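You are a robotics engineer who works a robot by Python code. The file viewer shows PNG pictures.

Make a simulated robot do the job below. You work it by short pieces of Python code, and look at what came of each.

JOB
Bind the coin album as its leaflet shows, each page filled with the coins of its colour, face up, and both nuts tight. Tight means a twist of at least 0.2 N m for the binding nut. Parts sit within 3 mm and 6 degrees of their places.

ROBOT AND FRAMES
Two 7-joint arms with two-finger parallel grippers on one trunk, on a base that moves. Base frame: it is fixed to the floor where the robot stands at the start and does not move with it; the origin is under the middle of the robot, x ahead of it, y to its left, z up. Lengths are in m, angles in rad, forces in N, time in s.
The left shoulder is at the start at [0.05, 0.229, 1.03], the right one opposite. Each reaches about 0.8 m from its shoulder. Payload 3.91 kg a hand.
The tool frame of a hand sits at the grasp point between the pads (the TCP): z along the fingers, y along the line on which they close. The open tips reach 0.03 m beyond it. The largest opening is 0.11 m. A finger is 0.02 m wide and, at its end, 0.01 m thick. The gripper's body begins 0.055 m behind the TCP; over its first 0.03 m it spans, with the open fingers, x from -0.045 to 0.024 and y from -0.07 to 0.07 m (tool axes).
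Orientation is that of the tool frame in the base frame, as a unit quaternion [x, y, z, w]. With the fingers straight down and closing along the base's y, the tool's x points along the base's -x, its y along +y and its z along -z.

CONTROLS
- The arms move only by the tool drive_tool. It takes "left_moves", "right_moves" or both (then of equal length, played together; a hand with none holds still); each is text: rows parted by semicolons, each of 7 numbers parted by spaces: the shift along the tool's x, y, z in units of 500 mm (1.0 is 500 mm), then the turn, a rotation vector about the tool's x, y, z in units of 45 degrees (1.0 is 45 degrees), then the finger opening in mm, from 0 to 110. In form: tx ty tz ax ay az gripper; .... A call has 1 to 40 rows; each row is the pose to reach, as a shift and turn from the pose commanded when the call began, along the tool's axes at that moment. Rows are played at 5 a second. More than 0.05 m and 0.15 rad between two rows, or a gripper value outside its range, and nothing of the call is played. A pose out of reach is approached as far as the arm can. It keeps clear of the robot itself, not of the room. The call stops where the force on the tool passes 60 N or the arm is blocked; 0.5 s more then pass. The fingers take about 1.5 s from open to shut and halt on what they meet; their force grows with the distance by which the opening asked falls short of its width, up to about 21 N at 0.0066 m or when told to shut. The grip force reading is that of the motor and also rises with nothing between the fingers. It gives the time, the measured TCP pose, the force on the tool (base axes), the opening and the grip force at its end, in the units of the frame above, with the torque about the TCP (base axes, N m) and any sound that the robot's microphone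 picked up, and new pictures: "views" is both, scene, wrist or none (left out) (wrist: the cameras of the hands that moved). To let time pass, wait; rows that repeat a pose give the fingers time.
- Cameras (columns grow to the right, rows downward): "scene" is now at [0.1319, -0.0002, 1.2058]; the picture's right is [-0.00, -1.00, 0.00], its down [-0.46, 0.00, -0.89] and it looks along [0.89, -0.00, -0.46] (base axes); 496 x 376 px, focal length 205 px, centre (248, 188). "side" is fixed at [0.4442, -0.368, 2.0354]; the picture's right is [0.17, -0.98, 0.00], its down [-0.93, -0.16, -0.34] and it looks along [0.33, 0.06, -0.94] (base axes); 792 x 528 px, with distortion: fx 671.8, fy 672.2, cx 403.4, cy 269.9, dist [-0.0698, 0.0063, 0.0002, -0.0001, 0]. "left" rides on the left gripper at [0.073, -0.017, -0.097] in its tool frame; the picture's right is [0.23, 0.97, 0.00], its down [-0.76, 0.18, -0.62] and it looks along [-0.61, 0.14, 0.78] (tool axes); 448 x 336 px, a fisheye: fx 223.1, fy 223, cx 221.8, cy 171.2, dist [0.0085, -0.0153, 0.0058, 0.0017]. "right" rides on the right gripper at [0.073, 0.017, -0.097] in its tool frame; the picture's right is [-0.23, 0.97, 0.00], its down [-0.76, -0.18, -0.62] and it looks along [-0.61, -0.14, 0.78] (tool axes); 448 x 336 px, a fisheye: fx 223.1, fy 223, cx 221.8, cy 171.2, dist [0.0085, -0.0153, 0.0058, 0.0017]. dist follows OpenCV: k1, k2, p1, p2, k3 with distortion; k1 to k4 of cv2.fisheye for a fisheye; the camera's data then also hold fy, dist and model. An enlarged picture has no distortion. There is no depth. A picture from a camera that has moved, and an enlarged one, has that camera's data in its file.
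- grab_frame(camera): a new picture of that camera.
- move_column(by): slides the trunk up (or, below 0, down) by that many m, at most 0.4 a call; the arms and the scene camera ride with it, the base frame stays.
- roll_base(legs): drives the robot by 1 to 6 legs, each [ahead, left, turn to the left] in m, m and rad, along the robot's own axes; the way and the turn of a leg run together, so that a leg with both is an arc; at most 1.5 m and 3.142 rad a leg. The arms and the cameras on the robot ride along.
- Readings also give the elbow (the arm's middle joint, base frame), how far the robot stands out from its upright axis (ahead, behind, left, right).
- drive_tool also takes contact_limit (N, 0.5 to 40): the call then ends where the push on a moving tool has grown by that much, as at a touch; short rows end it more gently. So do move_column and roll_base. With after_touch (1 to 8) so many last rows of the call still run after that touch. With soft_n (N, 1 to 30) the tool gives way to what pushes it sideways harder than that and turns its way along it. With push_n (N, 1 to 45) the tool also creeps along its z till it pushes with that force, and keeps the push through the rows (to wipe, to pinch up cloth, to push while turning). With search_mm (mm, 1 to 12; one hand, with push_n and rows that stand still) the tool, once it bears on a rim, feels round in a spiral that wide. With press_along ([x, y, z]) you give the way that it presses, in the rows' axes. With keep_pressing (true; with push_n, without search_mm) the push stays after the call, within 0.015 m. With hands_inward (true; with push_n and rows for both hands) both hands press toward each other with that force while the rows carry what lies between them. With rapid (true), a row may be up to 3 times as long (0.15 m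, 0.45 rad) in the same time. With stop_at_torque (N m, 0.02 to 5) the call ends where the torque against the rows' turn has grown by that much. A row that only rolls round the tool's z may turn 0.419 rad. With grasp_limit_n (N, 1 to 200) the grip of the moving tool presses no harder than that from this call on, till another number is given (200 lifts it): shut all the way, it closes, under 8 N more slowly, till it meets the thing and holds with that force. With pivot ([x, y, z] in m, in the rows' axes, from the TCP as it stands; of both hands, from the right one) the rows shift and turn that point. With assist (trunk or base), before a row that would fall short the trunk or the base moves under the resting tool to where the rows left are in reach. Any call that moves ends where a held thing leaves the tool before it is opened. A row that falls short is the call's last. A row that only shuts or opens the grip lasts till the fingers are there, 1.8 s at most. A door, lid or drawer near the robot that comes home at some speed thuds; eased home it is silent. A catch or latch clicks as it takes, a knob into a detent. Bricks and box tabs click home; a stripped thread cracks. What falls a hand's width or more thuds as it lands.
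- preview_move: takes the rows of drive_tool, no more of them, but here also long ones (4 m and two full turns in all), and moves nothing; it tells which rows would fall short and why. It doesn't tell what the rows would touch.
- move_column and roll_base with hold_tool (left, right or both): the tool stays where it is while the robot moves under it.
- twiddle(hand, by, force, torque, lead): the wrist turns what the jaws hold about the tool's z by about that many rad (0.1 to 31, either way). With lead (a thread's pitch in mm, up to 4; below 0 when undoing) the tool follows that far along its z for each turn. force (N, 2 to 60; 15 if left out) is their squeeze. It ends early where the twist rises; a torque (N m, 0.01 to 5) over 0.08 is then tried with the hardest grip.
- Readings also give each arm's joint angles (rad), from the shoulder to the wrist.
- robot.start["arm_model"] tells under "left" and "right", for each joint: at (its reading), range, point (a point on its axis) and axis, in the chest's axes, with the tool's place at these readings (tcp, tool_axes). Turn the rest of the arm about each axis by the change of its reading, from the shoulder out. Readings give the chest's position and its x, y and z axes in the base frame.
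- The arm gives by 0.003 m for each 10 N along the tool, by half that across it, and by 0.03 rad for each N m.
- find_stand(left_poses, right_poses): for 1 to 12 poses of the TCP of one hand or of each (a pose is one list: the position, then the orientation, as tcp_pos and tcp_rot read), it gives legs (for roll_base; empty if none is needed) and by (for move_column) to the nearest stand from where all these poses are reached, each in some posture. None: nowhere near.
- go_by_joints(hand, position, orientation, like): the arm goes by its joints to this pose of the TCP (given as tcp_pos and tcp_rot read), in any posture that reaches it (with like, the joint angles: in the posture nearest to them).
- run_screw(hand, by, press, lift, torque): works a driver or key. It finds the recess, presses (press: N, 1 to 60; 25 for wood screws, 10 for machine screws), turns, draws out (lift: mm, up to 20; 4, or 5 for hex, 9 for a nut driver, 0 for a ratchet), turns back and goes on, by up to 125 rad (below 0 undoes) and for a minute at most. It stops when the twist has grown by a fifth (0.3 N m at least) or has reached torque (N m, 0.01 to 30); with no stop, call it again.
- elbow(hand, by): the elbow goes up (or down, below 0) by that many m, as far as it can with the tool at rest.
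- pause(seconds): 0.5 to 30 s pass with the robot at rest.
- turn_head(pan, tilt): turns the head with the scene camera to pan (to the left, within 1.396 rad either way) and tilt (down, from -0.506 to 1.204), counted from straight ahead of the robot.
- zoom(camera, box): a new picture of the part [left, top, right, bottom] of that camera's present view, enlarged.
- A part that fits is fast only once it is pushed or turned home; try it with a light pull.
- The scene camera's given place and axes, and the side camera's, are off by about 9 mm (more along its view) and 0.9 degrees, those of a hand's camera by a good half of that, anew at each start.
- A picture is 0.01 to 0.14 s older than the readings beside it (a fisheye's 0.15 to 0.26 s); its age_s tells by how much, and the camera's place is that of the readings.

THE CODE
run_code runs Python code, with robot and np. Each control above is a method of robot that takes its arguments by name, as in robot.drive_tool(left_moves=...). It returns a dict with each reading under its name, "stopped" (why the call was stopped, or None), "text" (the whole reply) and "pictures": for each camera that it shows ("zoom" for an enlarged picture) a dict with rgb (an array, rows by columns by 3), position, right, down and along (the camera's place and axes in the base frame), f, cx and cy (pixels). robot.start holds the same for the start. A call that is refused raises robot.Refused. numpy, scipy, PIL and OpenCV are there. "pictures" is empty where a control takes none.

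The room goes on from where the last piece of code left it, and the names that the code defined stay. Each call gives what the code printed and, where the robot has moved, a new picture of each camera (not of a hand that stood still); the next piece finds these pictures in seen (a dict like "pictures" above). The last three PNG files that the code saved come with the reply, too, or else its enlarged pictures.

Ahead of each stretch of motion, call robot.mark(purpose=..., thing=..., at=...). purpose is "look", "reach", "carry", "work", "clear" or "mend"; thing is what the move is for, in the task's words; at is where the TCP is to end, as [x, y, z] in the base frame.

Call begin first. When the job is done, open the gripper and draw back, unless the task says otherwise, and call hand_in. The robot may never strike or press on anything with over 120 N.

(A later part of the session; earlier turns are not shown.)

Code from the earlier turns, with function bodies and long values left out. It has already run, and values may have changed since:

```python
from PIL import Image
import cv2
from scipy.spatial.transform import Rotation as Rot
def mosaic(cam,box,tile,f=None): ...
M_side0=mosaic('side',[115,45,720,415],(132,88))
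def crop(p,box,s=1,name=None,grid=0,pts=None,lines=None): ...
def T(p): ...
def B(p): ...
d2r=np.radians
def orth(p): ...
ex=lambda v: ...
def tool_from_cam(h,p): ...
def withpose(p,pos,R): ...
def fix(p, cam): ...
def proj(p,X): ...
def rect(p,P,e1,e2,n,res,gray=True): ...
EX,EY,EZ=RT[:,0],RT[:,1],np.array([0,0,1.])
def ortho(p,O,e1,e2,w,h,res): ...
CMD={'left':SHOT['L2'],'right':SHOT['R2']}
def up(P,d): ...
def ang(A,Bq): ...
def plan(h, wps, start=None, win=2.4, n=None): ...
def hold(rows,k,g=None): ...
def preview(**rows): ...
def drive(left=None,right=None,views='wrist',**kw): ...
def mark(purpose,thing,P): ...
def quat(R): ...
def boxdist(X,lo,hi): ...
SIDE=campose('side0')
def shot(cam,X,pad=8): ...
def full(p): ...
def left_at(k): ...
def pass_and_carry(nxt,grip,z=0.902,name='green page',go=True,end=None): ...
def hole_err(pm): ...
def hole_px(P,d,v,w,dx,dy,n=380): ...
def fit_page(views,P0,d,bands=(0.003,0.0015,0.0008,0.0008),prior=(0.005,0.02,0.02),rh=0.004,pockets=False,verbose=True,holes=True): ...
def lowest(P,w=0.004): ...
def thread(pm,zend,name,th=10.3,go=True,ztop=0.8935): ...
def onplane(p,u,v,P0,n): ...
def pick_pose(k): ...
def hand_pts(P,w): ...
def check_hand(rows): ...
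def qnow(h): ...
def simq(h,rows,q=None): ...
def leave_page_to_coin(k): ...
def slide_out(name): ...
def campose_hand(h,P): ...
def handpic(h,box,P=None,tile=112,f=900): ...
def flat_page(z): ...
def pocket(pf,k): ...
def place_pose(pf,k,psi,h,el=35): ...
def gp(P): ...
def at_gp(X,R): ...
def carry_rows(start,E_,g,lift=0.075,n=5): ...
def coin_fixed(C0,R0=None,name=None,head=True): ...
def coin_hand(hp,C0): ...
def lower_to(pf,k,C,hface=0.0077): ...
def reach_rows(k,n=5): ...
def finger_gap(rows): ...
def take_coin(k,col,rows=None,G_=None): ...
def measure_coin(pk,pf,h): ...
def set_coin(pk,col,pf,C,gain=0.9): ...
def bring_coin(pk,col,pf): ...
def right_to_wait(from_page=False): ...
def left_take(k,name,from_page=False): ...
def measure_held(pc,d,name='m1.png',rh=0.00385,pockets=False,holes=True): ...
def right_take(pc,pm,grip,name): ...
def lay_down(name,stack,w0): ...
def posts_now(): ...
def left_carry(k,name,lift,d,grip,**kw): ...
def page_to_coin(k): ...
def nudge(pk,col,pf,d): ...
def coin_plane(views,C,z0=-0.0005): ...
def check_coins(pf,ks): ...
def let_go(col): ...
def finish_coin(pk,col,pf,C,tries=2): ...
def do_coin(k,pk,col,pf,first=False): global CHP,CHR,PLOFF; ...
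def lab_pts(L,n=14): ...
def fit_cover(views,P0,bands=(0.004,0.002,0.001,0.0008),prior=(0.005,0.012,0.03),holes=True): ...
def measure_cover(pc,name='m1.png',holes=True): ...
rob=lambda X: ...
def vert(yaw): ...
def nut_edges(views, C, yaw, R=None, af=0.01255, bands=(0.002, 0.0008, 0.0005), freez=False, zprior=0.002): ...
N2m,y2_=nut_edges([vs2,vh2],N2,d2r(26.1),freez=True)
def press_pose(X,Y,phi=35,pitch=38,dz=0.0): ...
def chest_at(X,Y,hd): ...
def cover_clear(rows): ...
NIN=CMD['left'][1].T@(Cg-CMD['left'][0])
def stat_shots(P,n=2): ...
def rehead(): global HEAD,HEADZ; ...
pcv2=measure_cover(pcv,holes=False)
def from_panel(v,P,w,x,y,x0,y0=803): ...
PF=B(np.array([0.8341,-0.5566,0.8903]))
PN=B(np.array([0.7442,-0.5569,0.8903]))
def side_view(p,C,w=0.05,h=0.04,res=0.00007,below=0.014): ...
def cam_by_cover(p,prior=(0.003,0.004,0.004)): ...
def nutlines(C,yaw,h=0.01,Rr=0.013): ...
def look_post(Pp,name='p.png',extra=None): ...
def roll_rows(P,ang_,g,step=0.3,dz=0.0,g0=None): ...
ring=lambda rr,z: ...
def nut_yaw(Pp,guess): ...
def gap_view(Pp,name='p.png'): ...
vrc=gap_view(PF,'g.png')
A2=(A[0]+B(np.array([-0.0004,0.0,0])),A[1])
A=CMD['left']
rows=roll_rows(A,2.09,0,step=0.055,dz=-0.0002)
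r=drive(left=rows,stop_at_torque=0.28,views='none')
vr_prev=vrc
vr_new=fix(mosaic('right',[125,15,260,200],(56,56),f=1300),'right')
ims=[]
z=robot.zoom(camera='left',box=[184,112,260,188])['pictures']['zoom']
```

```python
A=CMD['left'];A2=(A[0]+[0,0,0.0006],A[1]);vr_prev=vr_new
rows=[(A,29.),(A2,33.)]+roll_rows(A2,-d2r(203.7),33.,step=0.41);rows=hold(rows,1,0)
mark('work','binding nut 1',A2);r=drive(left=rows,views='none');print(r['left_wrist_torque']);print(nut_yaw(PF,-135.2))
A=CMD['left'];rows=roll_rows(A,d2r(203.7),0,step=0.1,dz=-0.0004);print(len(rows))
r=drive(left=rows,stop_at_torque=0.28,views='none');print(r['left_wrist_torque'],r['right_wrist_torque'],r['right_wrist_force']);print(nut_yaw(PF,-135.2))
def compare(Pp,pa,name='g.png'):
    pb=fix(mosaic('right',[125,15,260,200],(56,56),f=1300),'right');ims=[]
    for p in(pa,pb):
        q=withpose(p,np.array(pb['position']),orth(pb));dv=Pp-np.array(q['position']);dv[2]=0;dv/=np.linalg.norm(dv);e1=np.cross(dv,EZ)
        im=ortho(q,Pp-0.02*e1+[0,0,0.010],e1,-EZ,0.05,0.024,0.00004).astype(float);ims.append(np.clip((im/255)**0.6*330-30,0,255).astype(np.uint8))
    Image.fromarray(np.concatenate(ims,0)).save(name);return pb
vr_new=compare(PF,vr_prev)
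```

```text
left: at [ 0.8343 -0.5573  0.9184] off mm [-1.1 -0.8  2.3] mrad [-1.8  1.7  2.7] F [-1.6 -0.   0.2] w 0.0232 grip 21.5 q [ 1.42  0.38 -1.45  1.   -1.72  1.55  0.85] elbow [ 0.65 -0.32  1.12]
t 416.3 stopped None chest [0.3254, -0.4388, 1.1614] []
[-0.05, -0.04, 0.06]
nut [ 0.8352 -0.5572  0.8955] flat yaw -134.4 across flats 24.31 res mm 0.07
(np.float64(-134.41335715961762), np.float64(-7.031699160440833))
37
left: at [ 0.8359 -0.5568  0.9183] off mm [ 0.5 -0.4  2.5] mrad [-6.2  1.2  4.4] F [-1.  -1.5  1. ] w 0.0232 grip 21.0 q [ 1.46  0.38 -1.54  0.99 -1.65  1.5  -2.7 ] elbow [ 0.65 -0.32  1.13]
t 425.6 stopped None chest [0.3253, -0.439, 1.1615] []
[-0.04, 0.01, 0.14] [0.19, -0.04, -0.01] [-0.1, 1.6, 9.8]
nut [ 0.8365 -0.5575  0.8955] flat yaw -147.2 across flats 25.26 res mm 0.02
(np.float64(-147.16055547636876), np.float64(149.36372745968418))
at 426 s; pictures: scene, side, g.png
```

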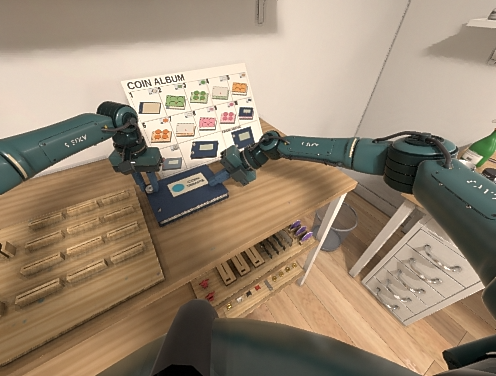

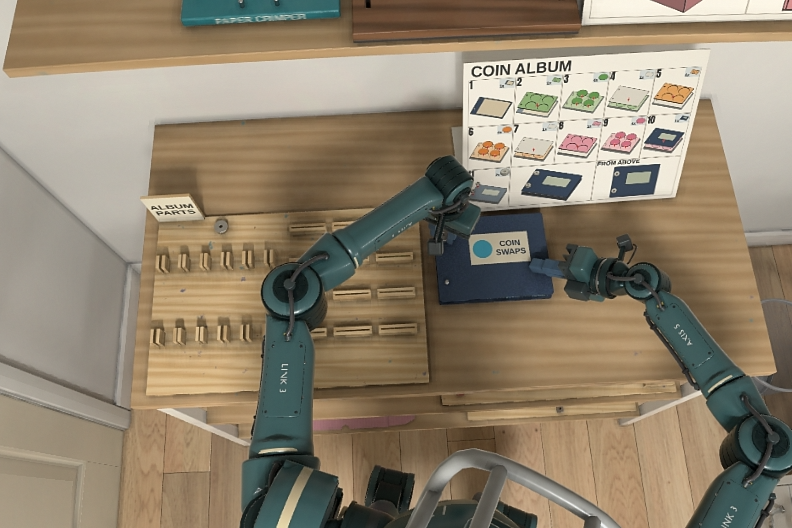

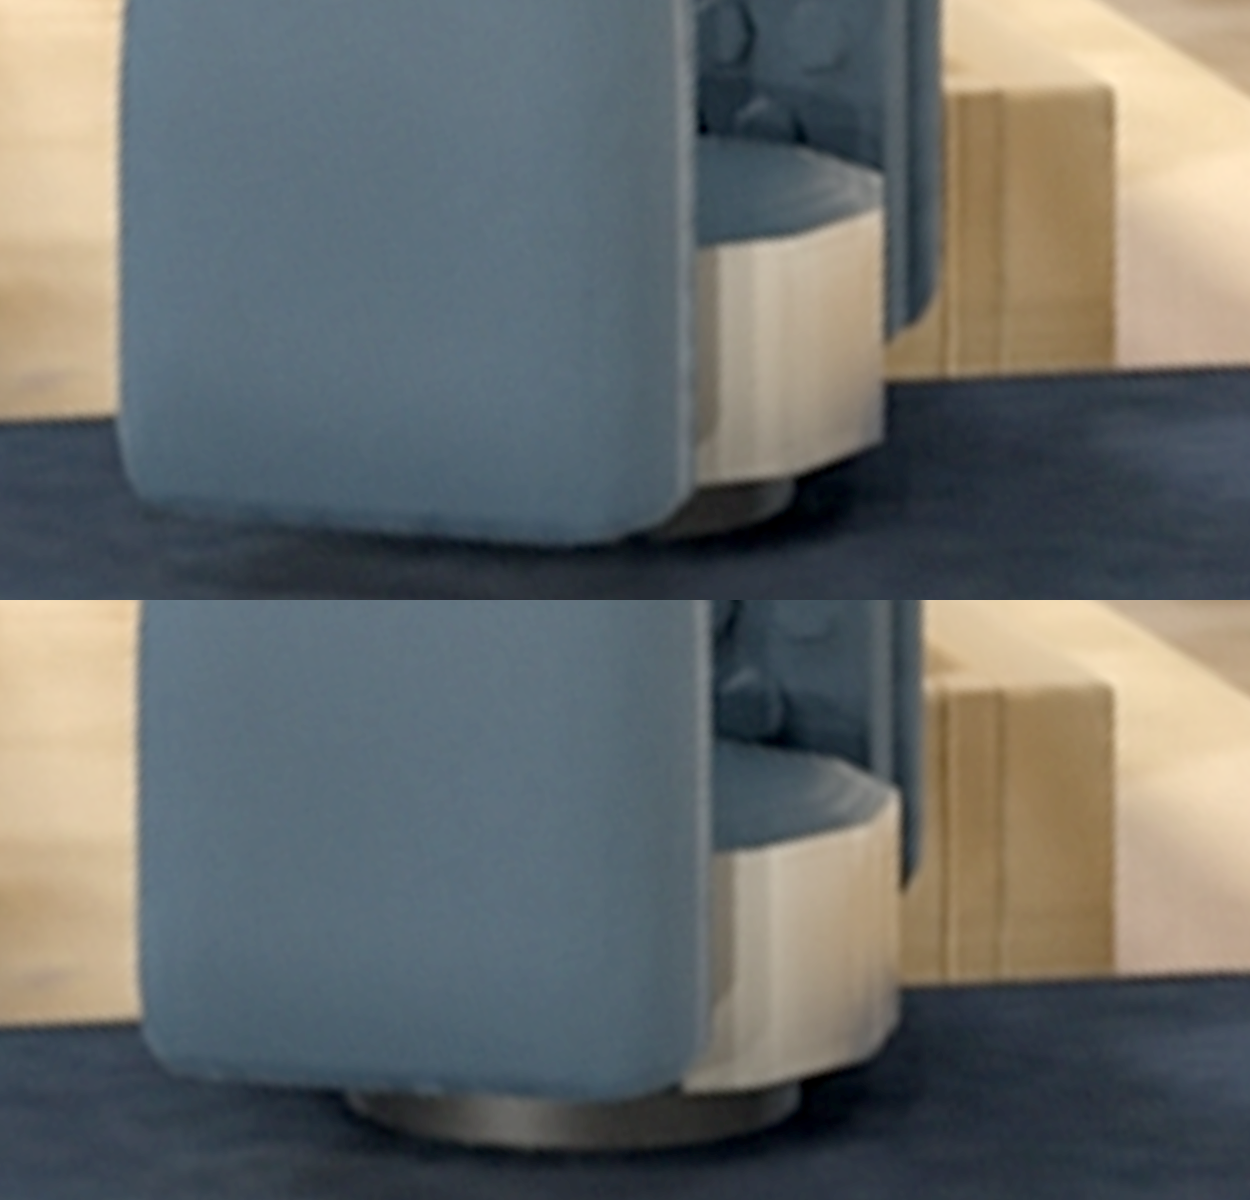

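```python
mark('work','binding nut 1',CMD['left'])
for k in range(3):
    A=CMD['left'];rows=hold([((A[0],A[1]@ex([0,0,d2r(4)])),0)],1)
    r=drive(left=rows,stop_at_torque=0.25,views='none');print('torque',r['left_wrist_torque'],np.round(nut_yaw(PF,-147.2-2*k),1))
    if r['stopped'] or r['left_wrist_torque'][2]>0.27: break
```

```text
left: at [ 0.8353 -0.5568  0.9181] off mm [-0.1 -0.3  2.3] mrad [ 1.3 -0.1  9.4] F [-0.7 -2.5  0.1] w 0.0232 grip 21.0 q [ 1.46  0.38 -1.54  0.99 -1.65  1.51 -2.76] elbow [ 0.65 -0.32  1.13]
t 426.2 stopped None chest [0.3254, -0.4389, 1.1615] []
nut [ 0.8359 -0.5573  0.8955] flat yaw -144.9 across flats 25.21 res mm 0.02
torque [-0.04, -0.04, 0.29] [-144.9  145.7]
at 426 s; pictures: scene, left, side, 1367_zoom.png, 1368_zoom.png, 1369_zoom.png
```

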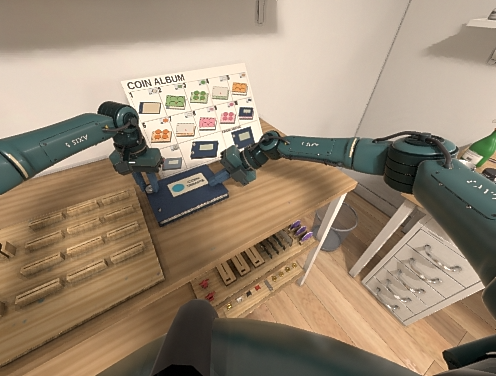

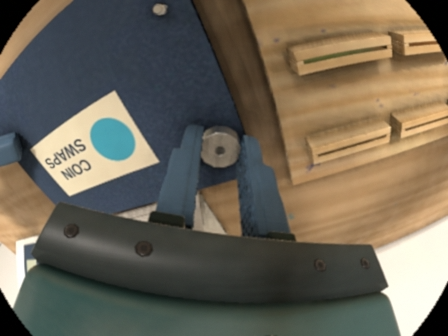

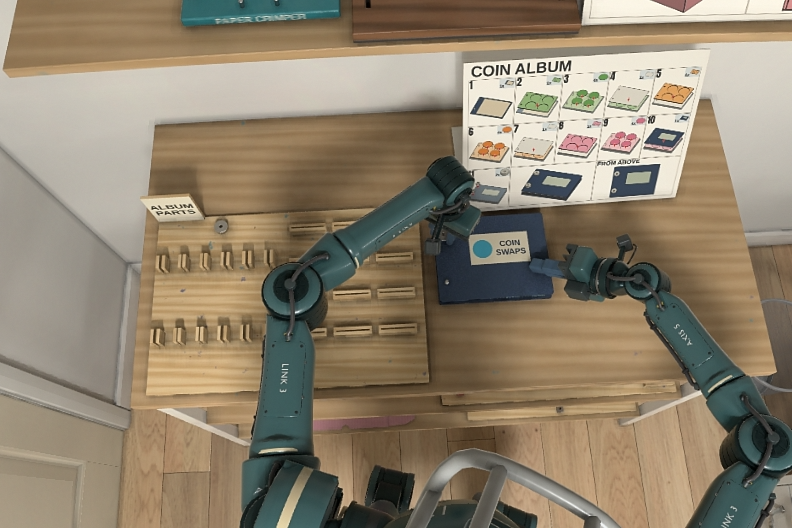

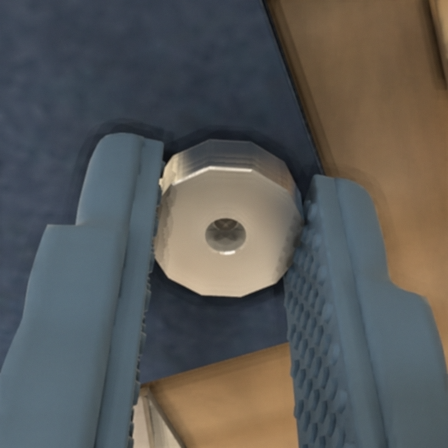

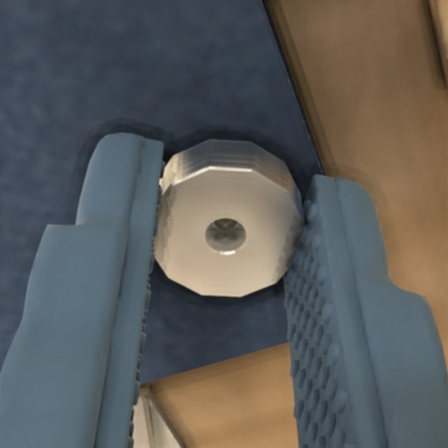

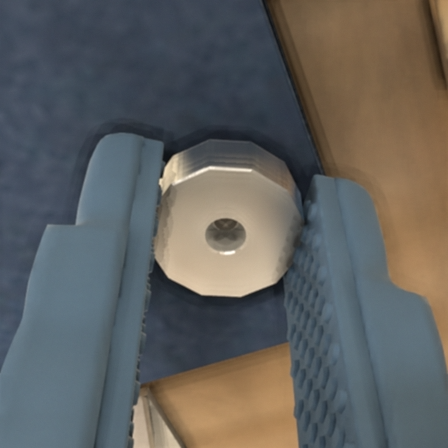

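```python
print(np.round(nut_yaw(PF,-145),1))
A=CMD['left'];rows=hold([((A[0],A[1]@ex([0,0,d2r(4)])),0)],2)
r=drive(left=rows,stop_at_torque=0.15,views='none');print('torque',r['left_wrist_torque'],np.round(nut_yaw(PF,-147),1));print(r['text'])
vr_new=compare(PF,vr_new)
```

```text
nut [ 0.8359 -0.5573  0.8955] flat yaw -144.9 across flats 25.21 res mm 0.02
[-144.9  145.7]
left: at [ 0.8344 -0.556   0.9166] off mm [-0.9  0.5  0.8] mrad [-0.3  1.1  6. ] F [ 0.4 -0.3  0.5] w 0.0241 grip 21.0 q [ 1.46  0.38 -1.54  1.   -1.65  1.5  -2.83] elbow [ 0.65 -0.32  1.13]
t 427.2 stopped None chest [0.3254, -0.4388, 1.1615] []
nut [ 0.8346 -0.5567  0.8955] flat yaw -144.0 across flats 24.92 res mm 0.02
torque [-0.03, 0.02, 0.21] [-144.   141.5]
t: 427.2
left_tcp_pos: [0.9405, -0.3473, 0.916]
left_tcp_rot: [0.218, 0.976, -0.001, -0.001]
left_wrist_force: [0.5, -0.2, 0.5]
left_mean force: [0.4, -0.71, 1.24]
left_wrist_torque: [-0.03, 0.02, 0.21]
left_gripper_width: 0.0241
left_grip_force: 21.0
left_joint angles: [1.457, 0.38, -1.541, 0.998, -1.653, 1.504, -2.834]
left_elbow: [0.7087, -0.161, 1.1287]
right_tcp_pos: [0.9039, -0.542, 0.9069]
right_tcp_rot: [0.879, -0.131, 0.068, -0.453]
right_wrist_force: [-0.4, 1.2, 9.1]
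right_mean force: [0.01, 0.8, 9.44]
right_still pressing with: 10
right_wrist_torque: [0.21, 0.03, -0.03]
right_gripper_width: 0.0001
right_grip_force: 15.4
right_joint angles: [1.372, 0.475, -1.707, 1.159, -0.716, 0.705, 0.323]
right_elbow: [0.6095, -0.8305, 1.1012]
left joints allow a turn about the tool's z of: [0.175, -5.76]
trunk travel left (down, up): [-0.381, 0.122]
robot x, y, heading: [0.326, -0.4389, -0.124]
stands out: [0.668, 0.295, 0.388, 0.42]
chest position: [0.3254, -0.4388, 1.1615]
chest axes: [[0.992, -0.1263, 0.001], [0.1263, 0.992, -0.0001], [-0.001, 0.0002, 1.0]]
head pan, tilt: [-0.201, 0.77]
at 427 s; pictures: scene, left, side, g.png
```

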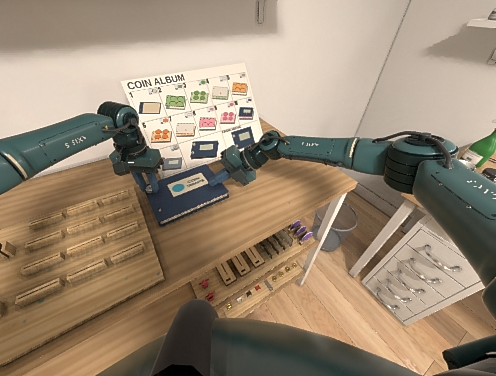

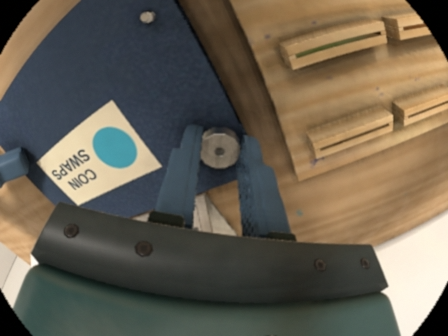

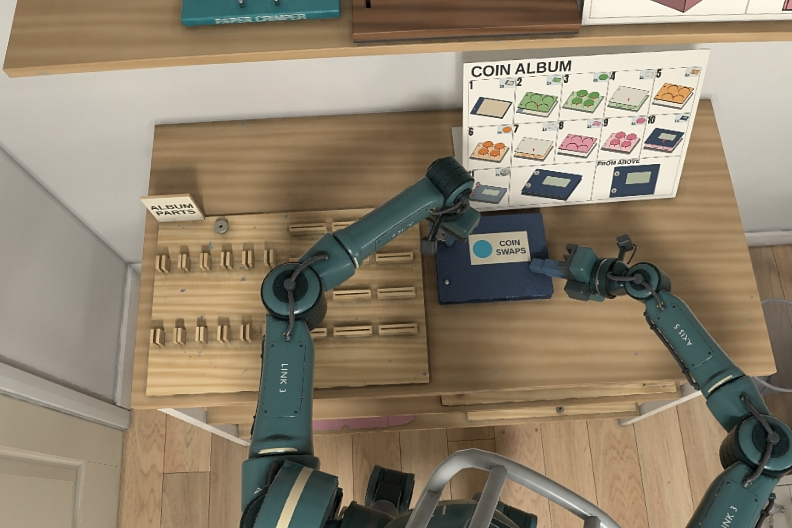

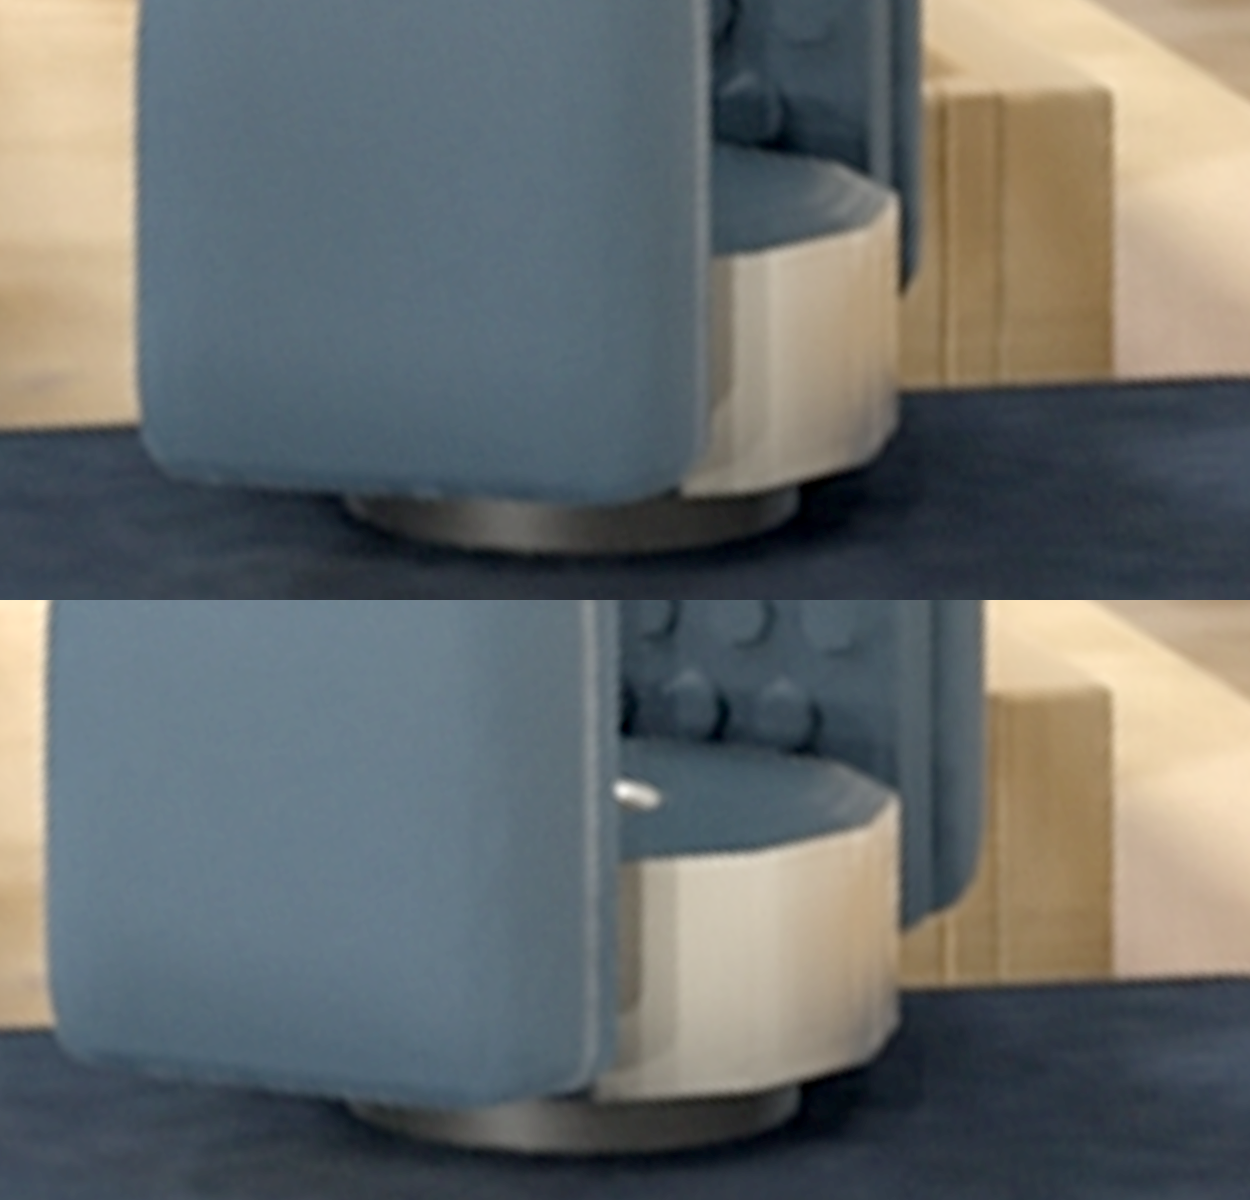

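```python
def yaw_of(P): return np.degrees(np.arctan2(*T(P[1][:,0])[[1,0]]))
def smooth_path(pts,yaws,gs,ts,win=2.4):
    # vertical tool; key frames at times ts
    pts=np.array(pts);W=0.2*win;Tt=ts[-1]+W;N=int(np.ceil(Tt/0.2));rows=[]
    for i in range(1,N+1):
        t=Tt*i/N-np.linspace(0,W,7);f=lambda y:float(np.interp(t,ts,y).mean())
        rows.append(((np.array([f(pts[:,k]) for k in range(3)]),vert(f(yaws))),f(gs)))
    return rows
A=CMD['left'];y0=yaw_of(A)-360;print(y0)
GN2=(B(np.array([0.8838,-0.139,0.9012])),vert(57));H2=up(GN2,0.045)
pts=[A[0],A[0]+[0,0,0.025],A[0]+(H2[0]-A[0])*[0.12,0.12,0]+[0,0,0.055],H2[0]+(A[0]-H2[0])*[0.1,0.1,0]+[0,0,0.02],H2[0]]
rows=[(A,30.),(A,36.)]+smooth_path(pts,[y0,y0,y0+35,57,57],[36,38,40,40,40],[0,0.3,0.75,3.3,3.85])
def sign_clear(rows):
    m=[]
    for P,g in rows:
        loc=[(x,y,z) for x in np.linspace(-0.024,0.024,5) for y in np.linspace(-0.06,0.06,25) for z in(-0.055,-0.07)]+[(-0.045,y,-0.056) for y in np.linspace(-0.016,0.016,5)]+[(x,y,-0.085) for x in(0.04,0.06,0.08,0.1) for y in(-0.035,0,0.02)]
        X=np.r_[P[0]+np.array(loc)@P[1].T,hand_pts(P,max(g,24)/1000)[1]];m.append(boxdist(T(X),[0.907,-0.103,0.86],[0.914,-0.014,0.968]).min())
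    return np.round(m,3)
Q=simq('left',rows);print(len(rows),sign_clear(rows)[-6:],sign_clear([(GN2,40)]),check_hand(rows),np.round(Q[-1],2),Q[:,7].max(),max(ang(a[0][1],b[0][1]) for a,b in zip(rows,rows[1:])))
pv=preview(left=rows);print(pv)
if pv.startswith('every'):
    mark('reach','binding nut 2',GN2);r=drive(left=rows,rapid=True);print(r.get('right_still pressing with'),r['right_wrist_force'])
```

```text
-218.88614544229893
24 [0.083 0.071 0.057 0.046 0.041 0.038] [0.018] ('body', {'coins': 0.038}, 'fingers', {'coins': 0.0, 'table': 0.026}) [ 1.45  1.1  -1.45  0.9  -1.62  1.55  1.15  0.  ] 3.150418948057347e-05 0.32449964421672406
left hand would fall short: row 19, 20, 21, 22, 23, 24 (row 19: joint 7 at its end (1 is at the shoulder); short by 0.009 m and 2.217 rad; another posture of the arm reaches the last pose; with assist the robot looks for a place from which the rows are in reach)
at 427 s; pictures: scene, side
```

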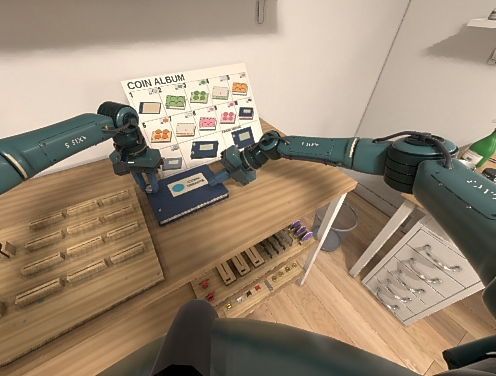

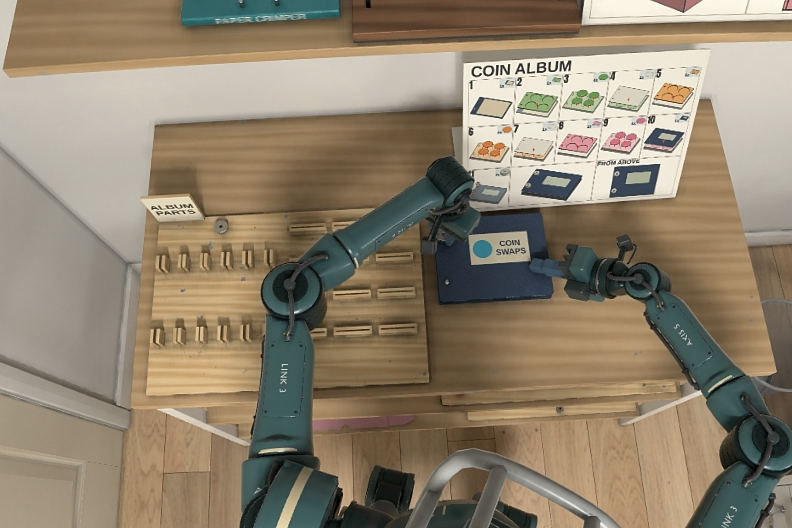

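```python
def text(h,rows):
    P0=CMD[h];out=[];prev=np.zeros(3)
    for P,g in rows:
        t=P0[1].T@(P[0]-P0[0]);rv=Rot.from_matrix(P0[1].T@P[1]).as_rotvec();a=np.linalg.norm(rv)
        if a>1e-6:
            alt=rv/a*(a-2*np.pi)
            if np.linalg.norm(alt-prev)<np.linalg.norm(rv-prev): rv=alt
        prev=rv;out.append(' '.join('%.5f'%v for v in np.r_[t/0.5,rv/(np.pi/4)])+' %.1f'%g)
    return '; '.join(out)
pv=preview(left=rows);print(pv)
if pv.startswith('every'):
    mark('reach','binding nut 2',GN2);r=drive(left=rows,rapid=True);print(r.get('right_still pressing with'),r['right_wrist_force'])
```

```text
every row is in reach
left: at [ 0.8836 -0.137   0.9463] off mm [-0.2  2.   0.1] mrad [-5.8  1.1 -3.6] F [-0.5  0.   0.5] w 0.0399 grip 0.0 q [ 1.4   1.09 -1.36  0.89 -1.66  1.57  1.14] elbow [ 0.58 -0.11  1.14]
t 433.0 stopped None chest [0.3255, -0.4387, 1.1615] []
10 [-0.4, 0.3, 9.1]
at 433 s; pictures: scene, left, side
```

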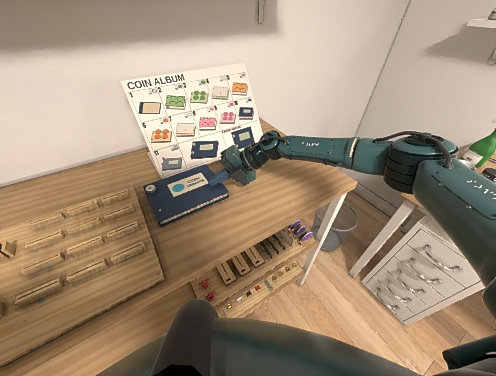

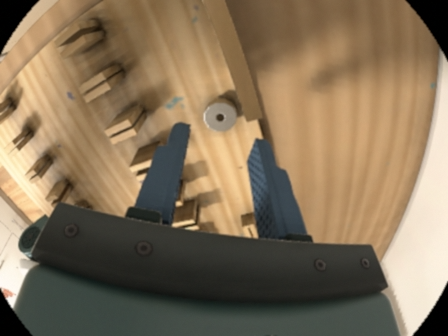

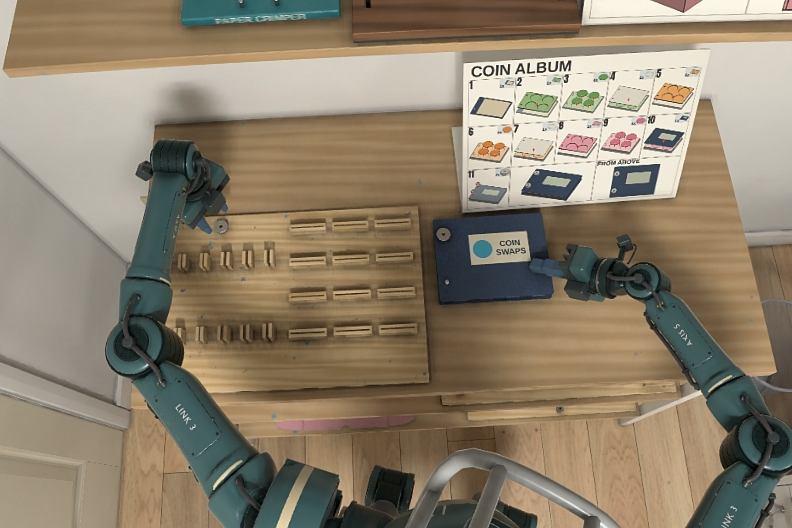

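```python
hp=handpic('left',[164,60,276,172]);Ch,_=nut_edges([hp],np.r_[GN2[0][:2],0.8806],d2r(13.4+9.6),af=0.0125)
pcv_old=pcv2;pcv2=measure_cover(pcv2,holes=False);hole_err(pcv2)
vs,vh=shot('side',np.array([PF,PN]),10),shot('scene',np.array([PF,PN]),10)
Cn1,_=nut_edges([vs,vh],np.r_[PF[:2],0.8945],d2r(13.4-146),af=0.0125,freez=True)
ims=[cv2.resize(rect(p,PN,-EY,-EX,200,0.0001,gray=False)[0],(600,600),interpolation=cv2.INTER_CUBIC) for p in(vs,vh)]
for I in ims: cv2.circle(I,(299,299),60,(255,0,0),1)
Image.fromarray(np.concatenate(ims,1)).save('p.png')
```

```text
nut [ 0.8844 -0.1373  0.8806] flat yaw 10.0 across flats 24.82 res mm 0.03
relocate 48 shift mm [0.01 0.31 0.01] mrad [-0.27 -0.05  0.11] px 0.04
fit px 0.13 inl 1.00 shift(page axes) mm [-1.06  1.06 -0.63] mrad [-4.8 -1.1  6.2]
far hole - post top (table axes, mm) [ 1.6   0.4  -9.87]
near hole - post top (table axes, mm) [ 1.5  -0.08 -9.2 ]
tilt deg 0.07 roll deg -0.42
nut [ 0.8353 -0.5571  0.8942] flat yaw -144.1 across flats 25.27 res mm 0.05
at 433 s; pictures: m1.png, p.png
```

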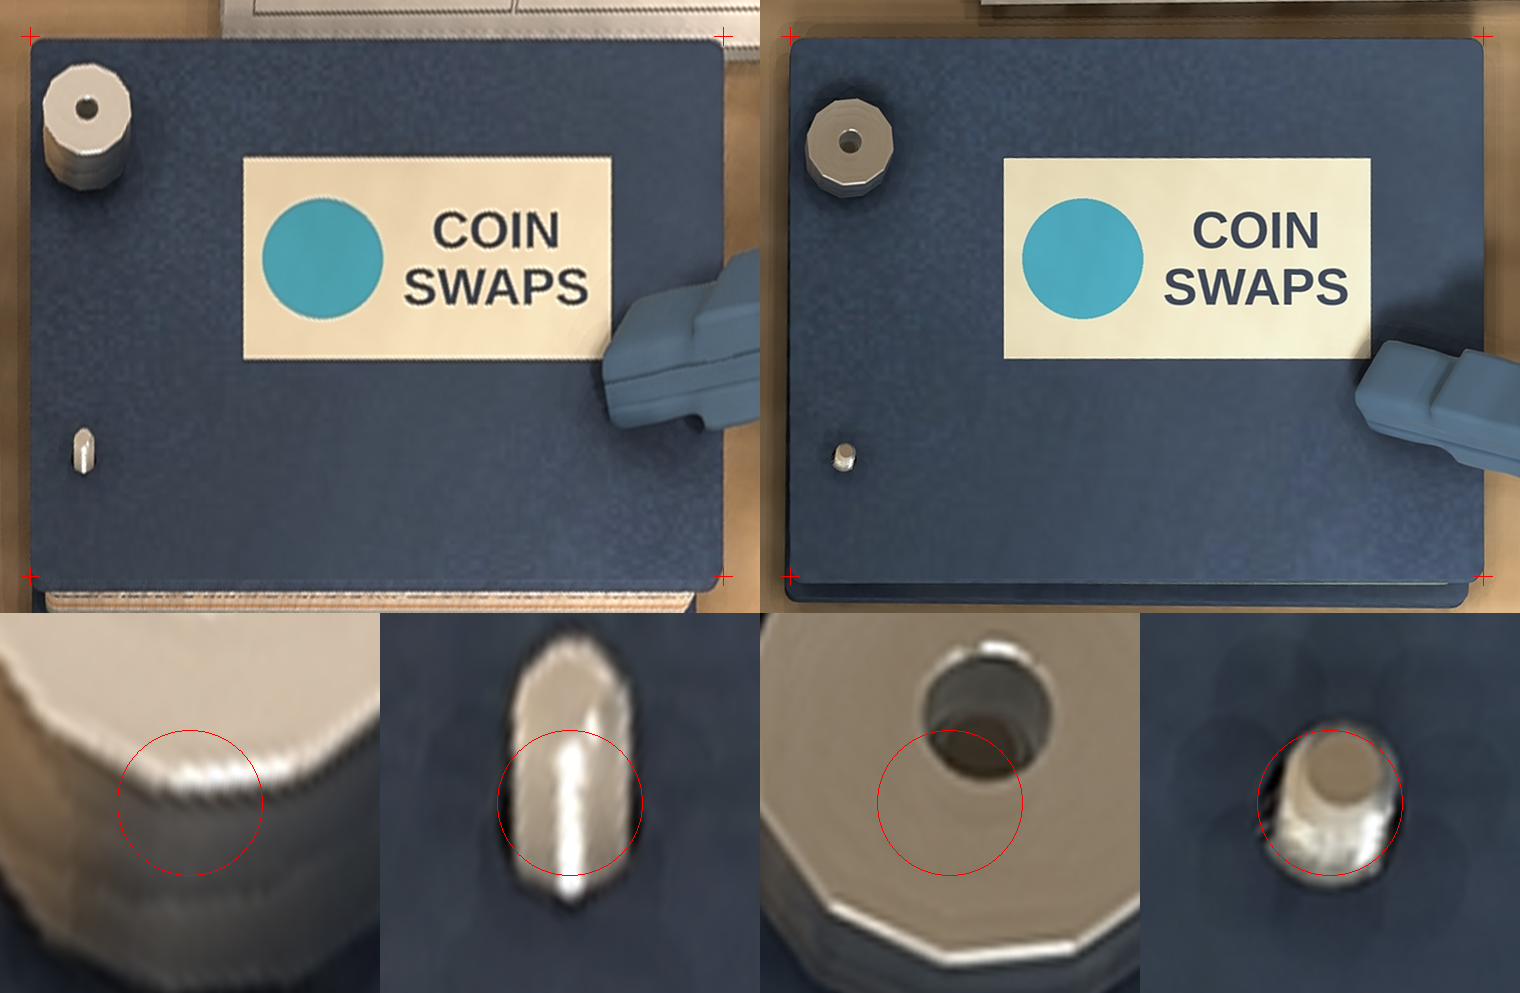

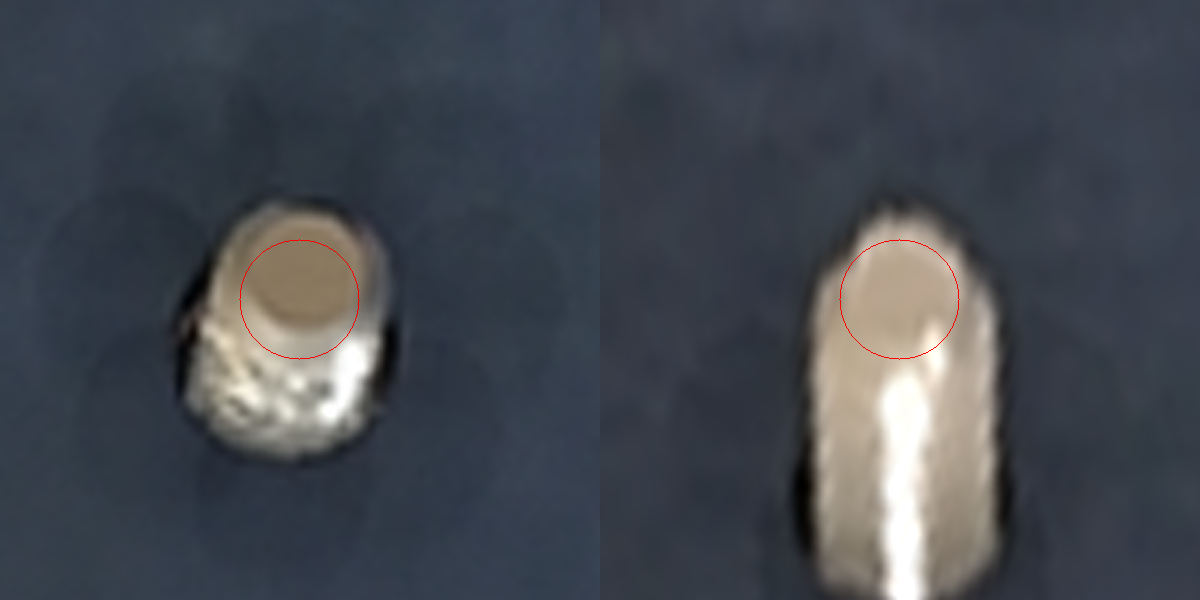

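```python
PN=B(np.array([0.7451,-0.557,0.8903]));PF=B(np.array([0.8353,-0.5571,0.8903]))
vs2=shot('side',np.array([N2m]),20);nut_edges([vs2],N2m,d2r(13.4+9.6),af=0.0126)
g=robot.grab_frame(camera='left')['pictures']['left'];Ec=tool_from_cam('left',g);print('tool by camera data',np.round(T(Ec[0]-CMD['left'][0])*1e3,2),np.round(T(Rot.from_matrix(Ec[1]@CMD['left'][1].T).as_rotvec())*1e3,1))
hp=handpic('left',[164,60,276,172]);Ch,_=nut_edges([hp],np.r_[GN2[0][:2],0.8806],d2r(13.4+9.6),af=0.0125)
crop(hp,full(hp),1.5,'p.png',pts=proj(hp,np.array([Ch,N2m,B(np.array([0.9073,-0.1029,0.9674])),B(np.array([0.9073,-0.1029,0.8687]))])));crop(vs2,full(vs2),1,'q.png',pts=proj(vs2,N2m))
```

```text
nut [ 0.8841 -0.1388  0.8806] flat yaw 9.5 across flats 24.65 res mm 0.05
tool by camera data [-0.58  3.36 -0.34] [-6.5  0.3 -3.2]
nut [ 0.8847 -0.1373  0.8806] flat yaw 10.1 across flats 24.33 res mm 0.04
at 433 s; pictures: p.png, q.png
```

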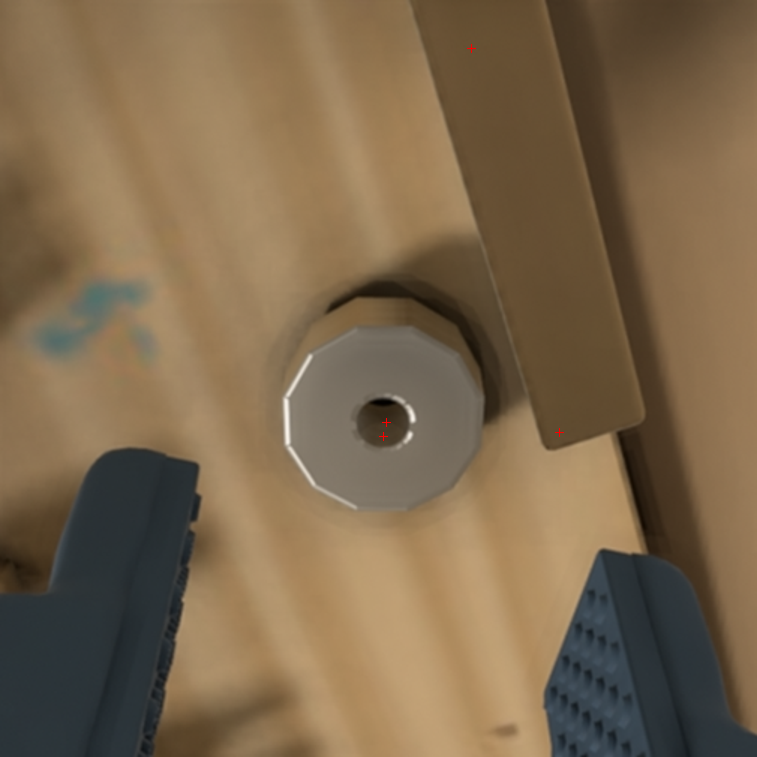

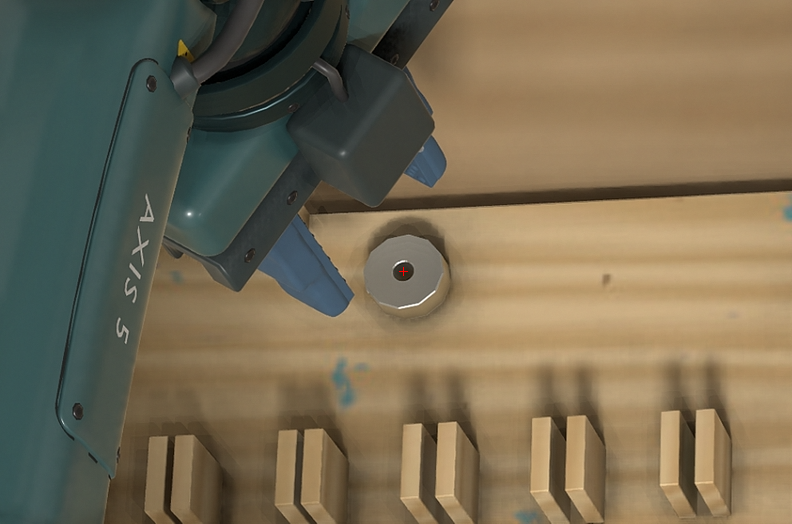

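```python
hl2=handpic('left',[40,10,300,240],f=800)
zT=0.8693;O=B(np.array([0.92,-0.03,zT]));res=0.0002
vsT=shot('side',np.array([B(np.array([0.79,-0.05,0.87])),B(np.array([0.91,-0.26,0.87]))]),10)
a=ortho(vsT,O,-EY,-EX,0.2,0.13,res);b=ortho(hl2,O,-EY,-EX,0.2,0.13,res);c=ortho(withpose(M_side0,*SIDE),O,-EY,-EX,0.2,0.13,res)
for I in(a,b): I[::100,::4]=(255,0,0);I[::4,::100]=(255,0,0)
Image.fromarray(np.concatenate([a,b],0)).save('p.png')
tips=lambda P:[P[0]+np.array([(x,s*(0.02+y),0.03) for x,y in((-0.01,0),(0.01,0),(0.01,0.0105),(-0.01,0.0105),(-0.01,0))])@P[1].T for s in(-1,1)]
crop(vs2,[250,120,480,340],4,'q.png',lines=[proj(vs2,Q) for Q in tips(CMD['left'])])
```

```text
at 433 s; pictures: p.png, q.png
```

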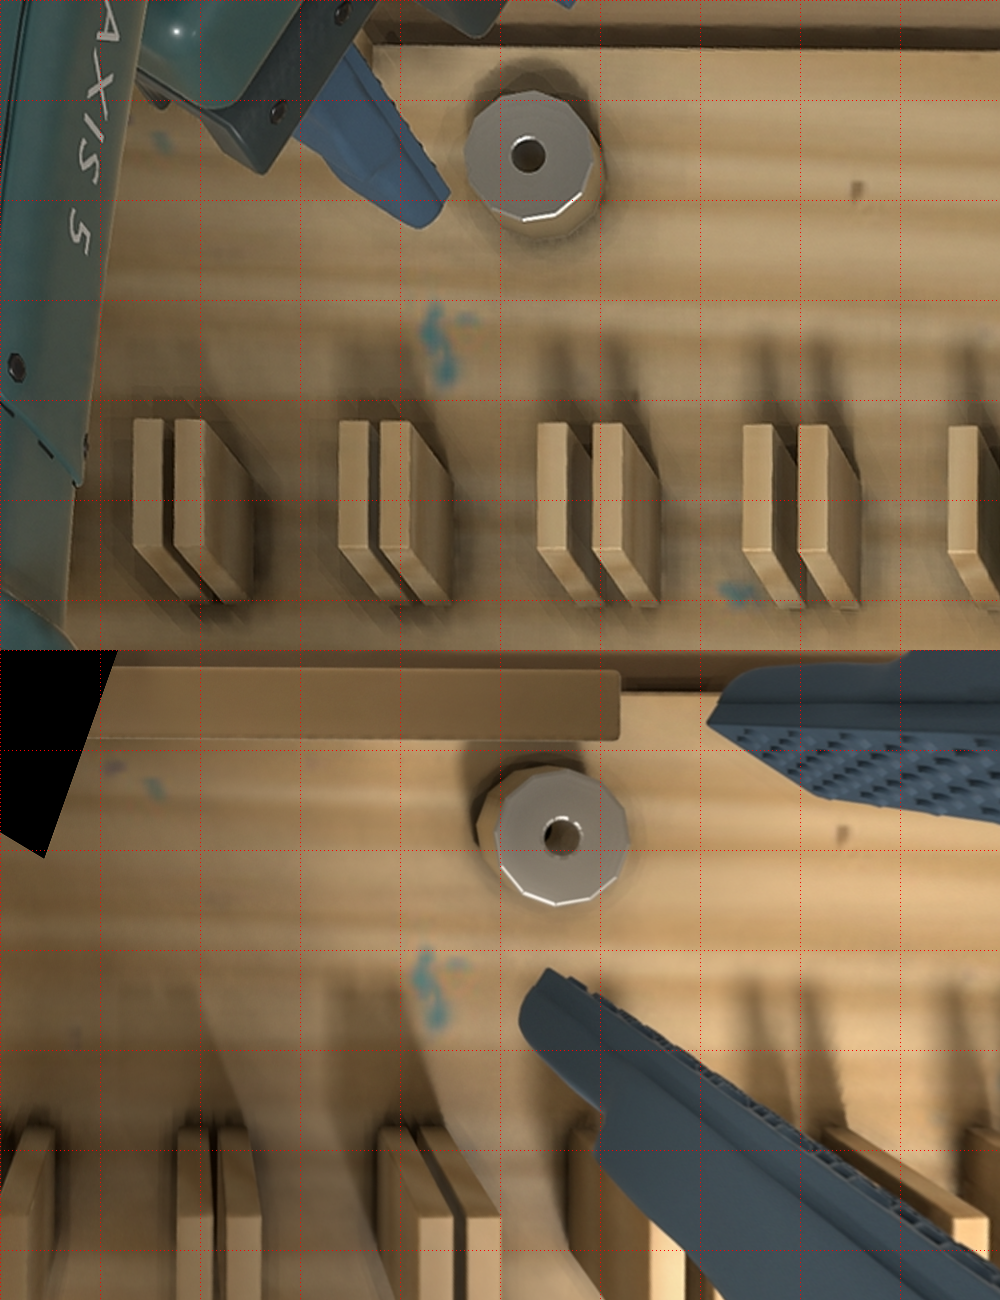

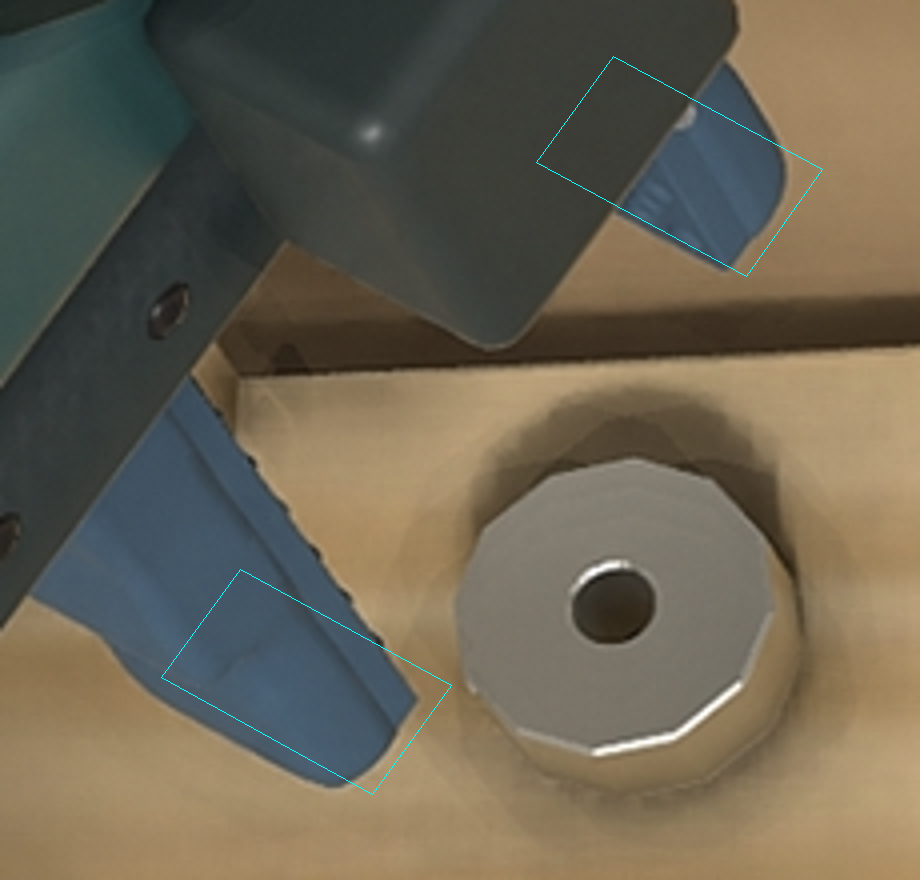

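```python
GN2=(B(np.array([0.8842,-0.1386,0.9012])),vert(57))
rows=plan('left',[(up(GN2,0.02),38,0.08),(GN2,34,0.05)])
mark('reach','binding nut 2',GN2);r=drive(left=rows)
hp=handpic('left',[164,94,276,206]);Cg,yg=nut_edges([hp],np.r_[GN2[0][:2],0.8806],d2r(23),af=0.0125)
print('nut top in tool',np.round(CMD['left'][1].T@(Cg-CMD['left'][0])*1e3,2),'nut 1 was',NIN*1e3)
crop(hp,full(hp),1.5,'p.png',pts=proj(hp,np.array([Cg])),lines=[proj(hp,CMD['left'][0]+np.array([(x,s*0.017,z) for x,z in((0.01,0.0),(0.01,0.03),(-0.01,0.03),(-0.01,0.0))])@CMD['left'][1].T) for s in(-1,1)])
```

```text
left: at [ 0.8834 -0.1375  0.9003] off mm [-0.8  1.1 -0.9] mrad [-3.9  3.6 -2.4] F [ 1.  -0.5  0.5] w 0.0336 grip 0.1 q [ 1.41  1.08 -1.53  0.86 -1.56  1.44  1.13] elbow [ 0.59 -0.12  1.13]
t 434.7 stopped None chest [0.3237, -0.4388, 1.1542] []
nut [ 0.8843 -0.1403  0.8806] flat yaw 9.9 across flats 24.97 res mm 0.14
nut top in tool [-1.38  1.05 20.6 ] nut 1 was [ 0.0966 -0.2449 20.9   ]
at 435 s; pictures: scene, left, side, p.png
```

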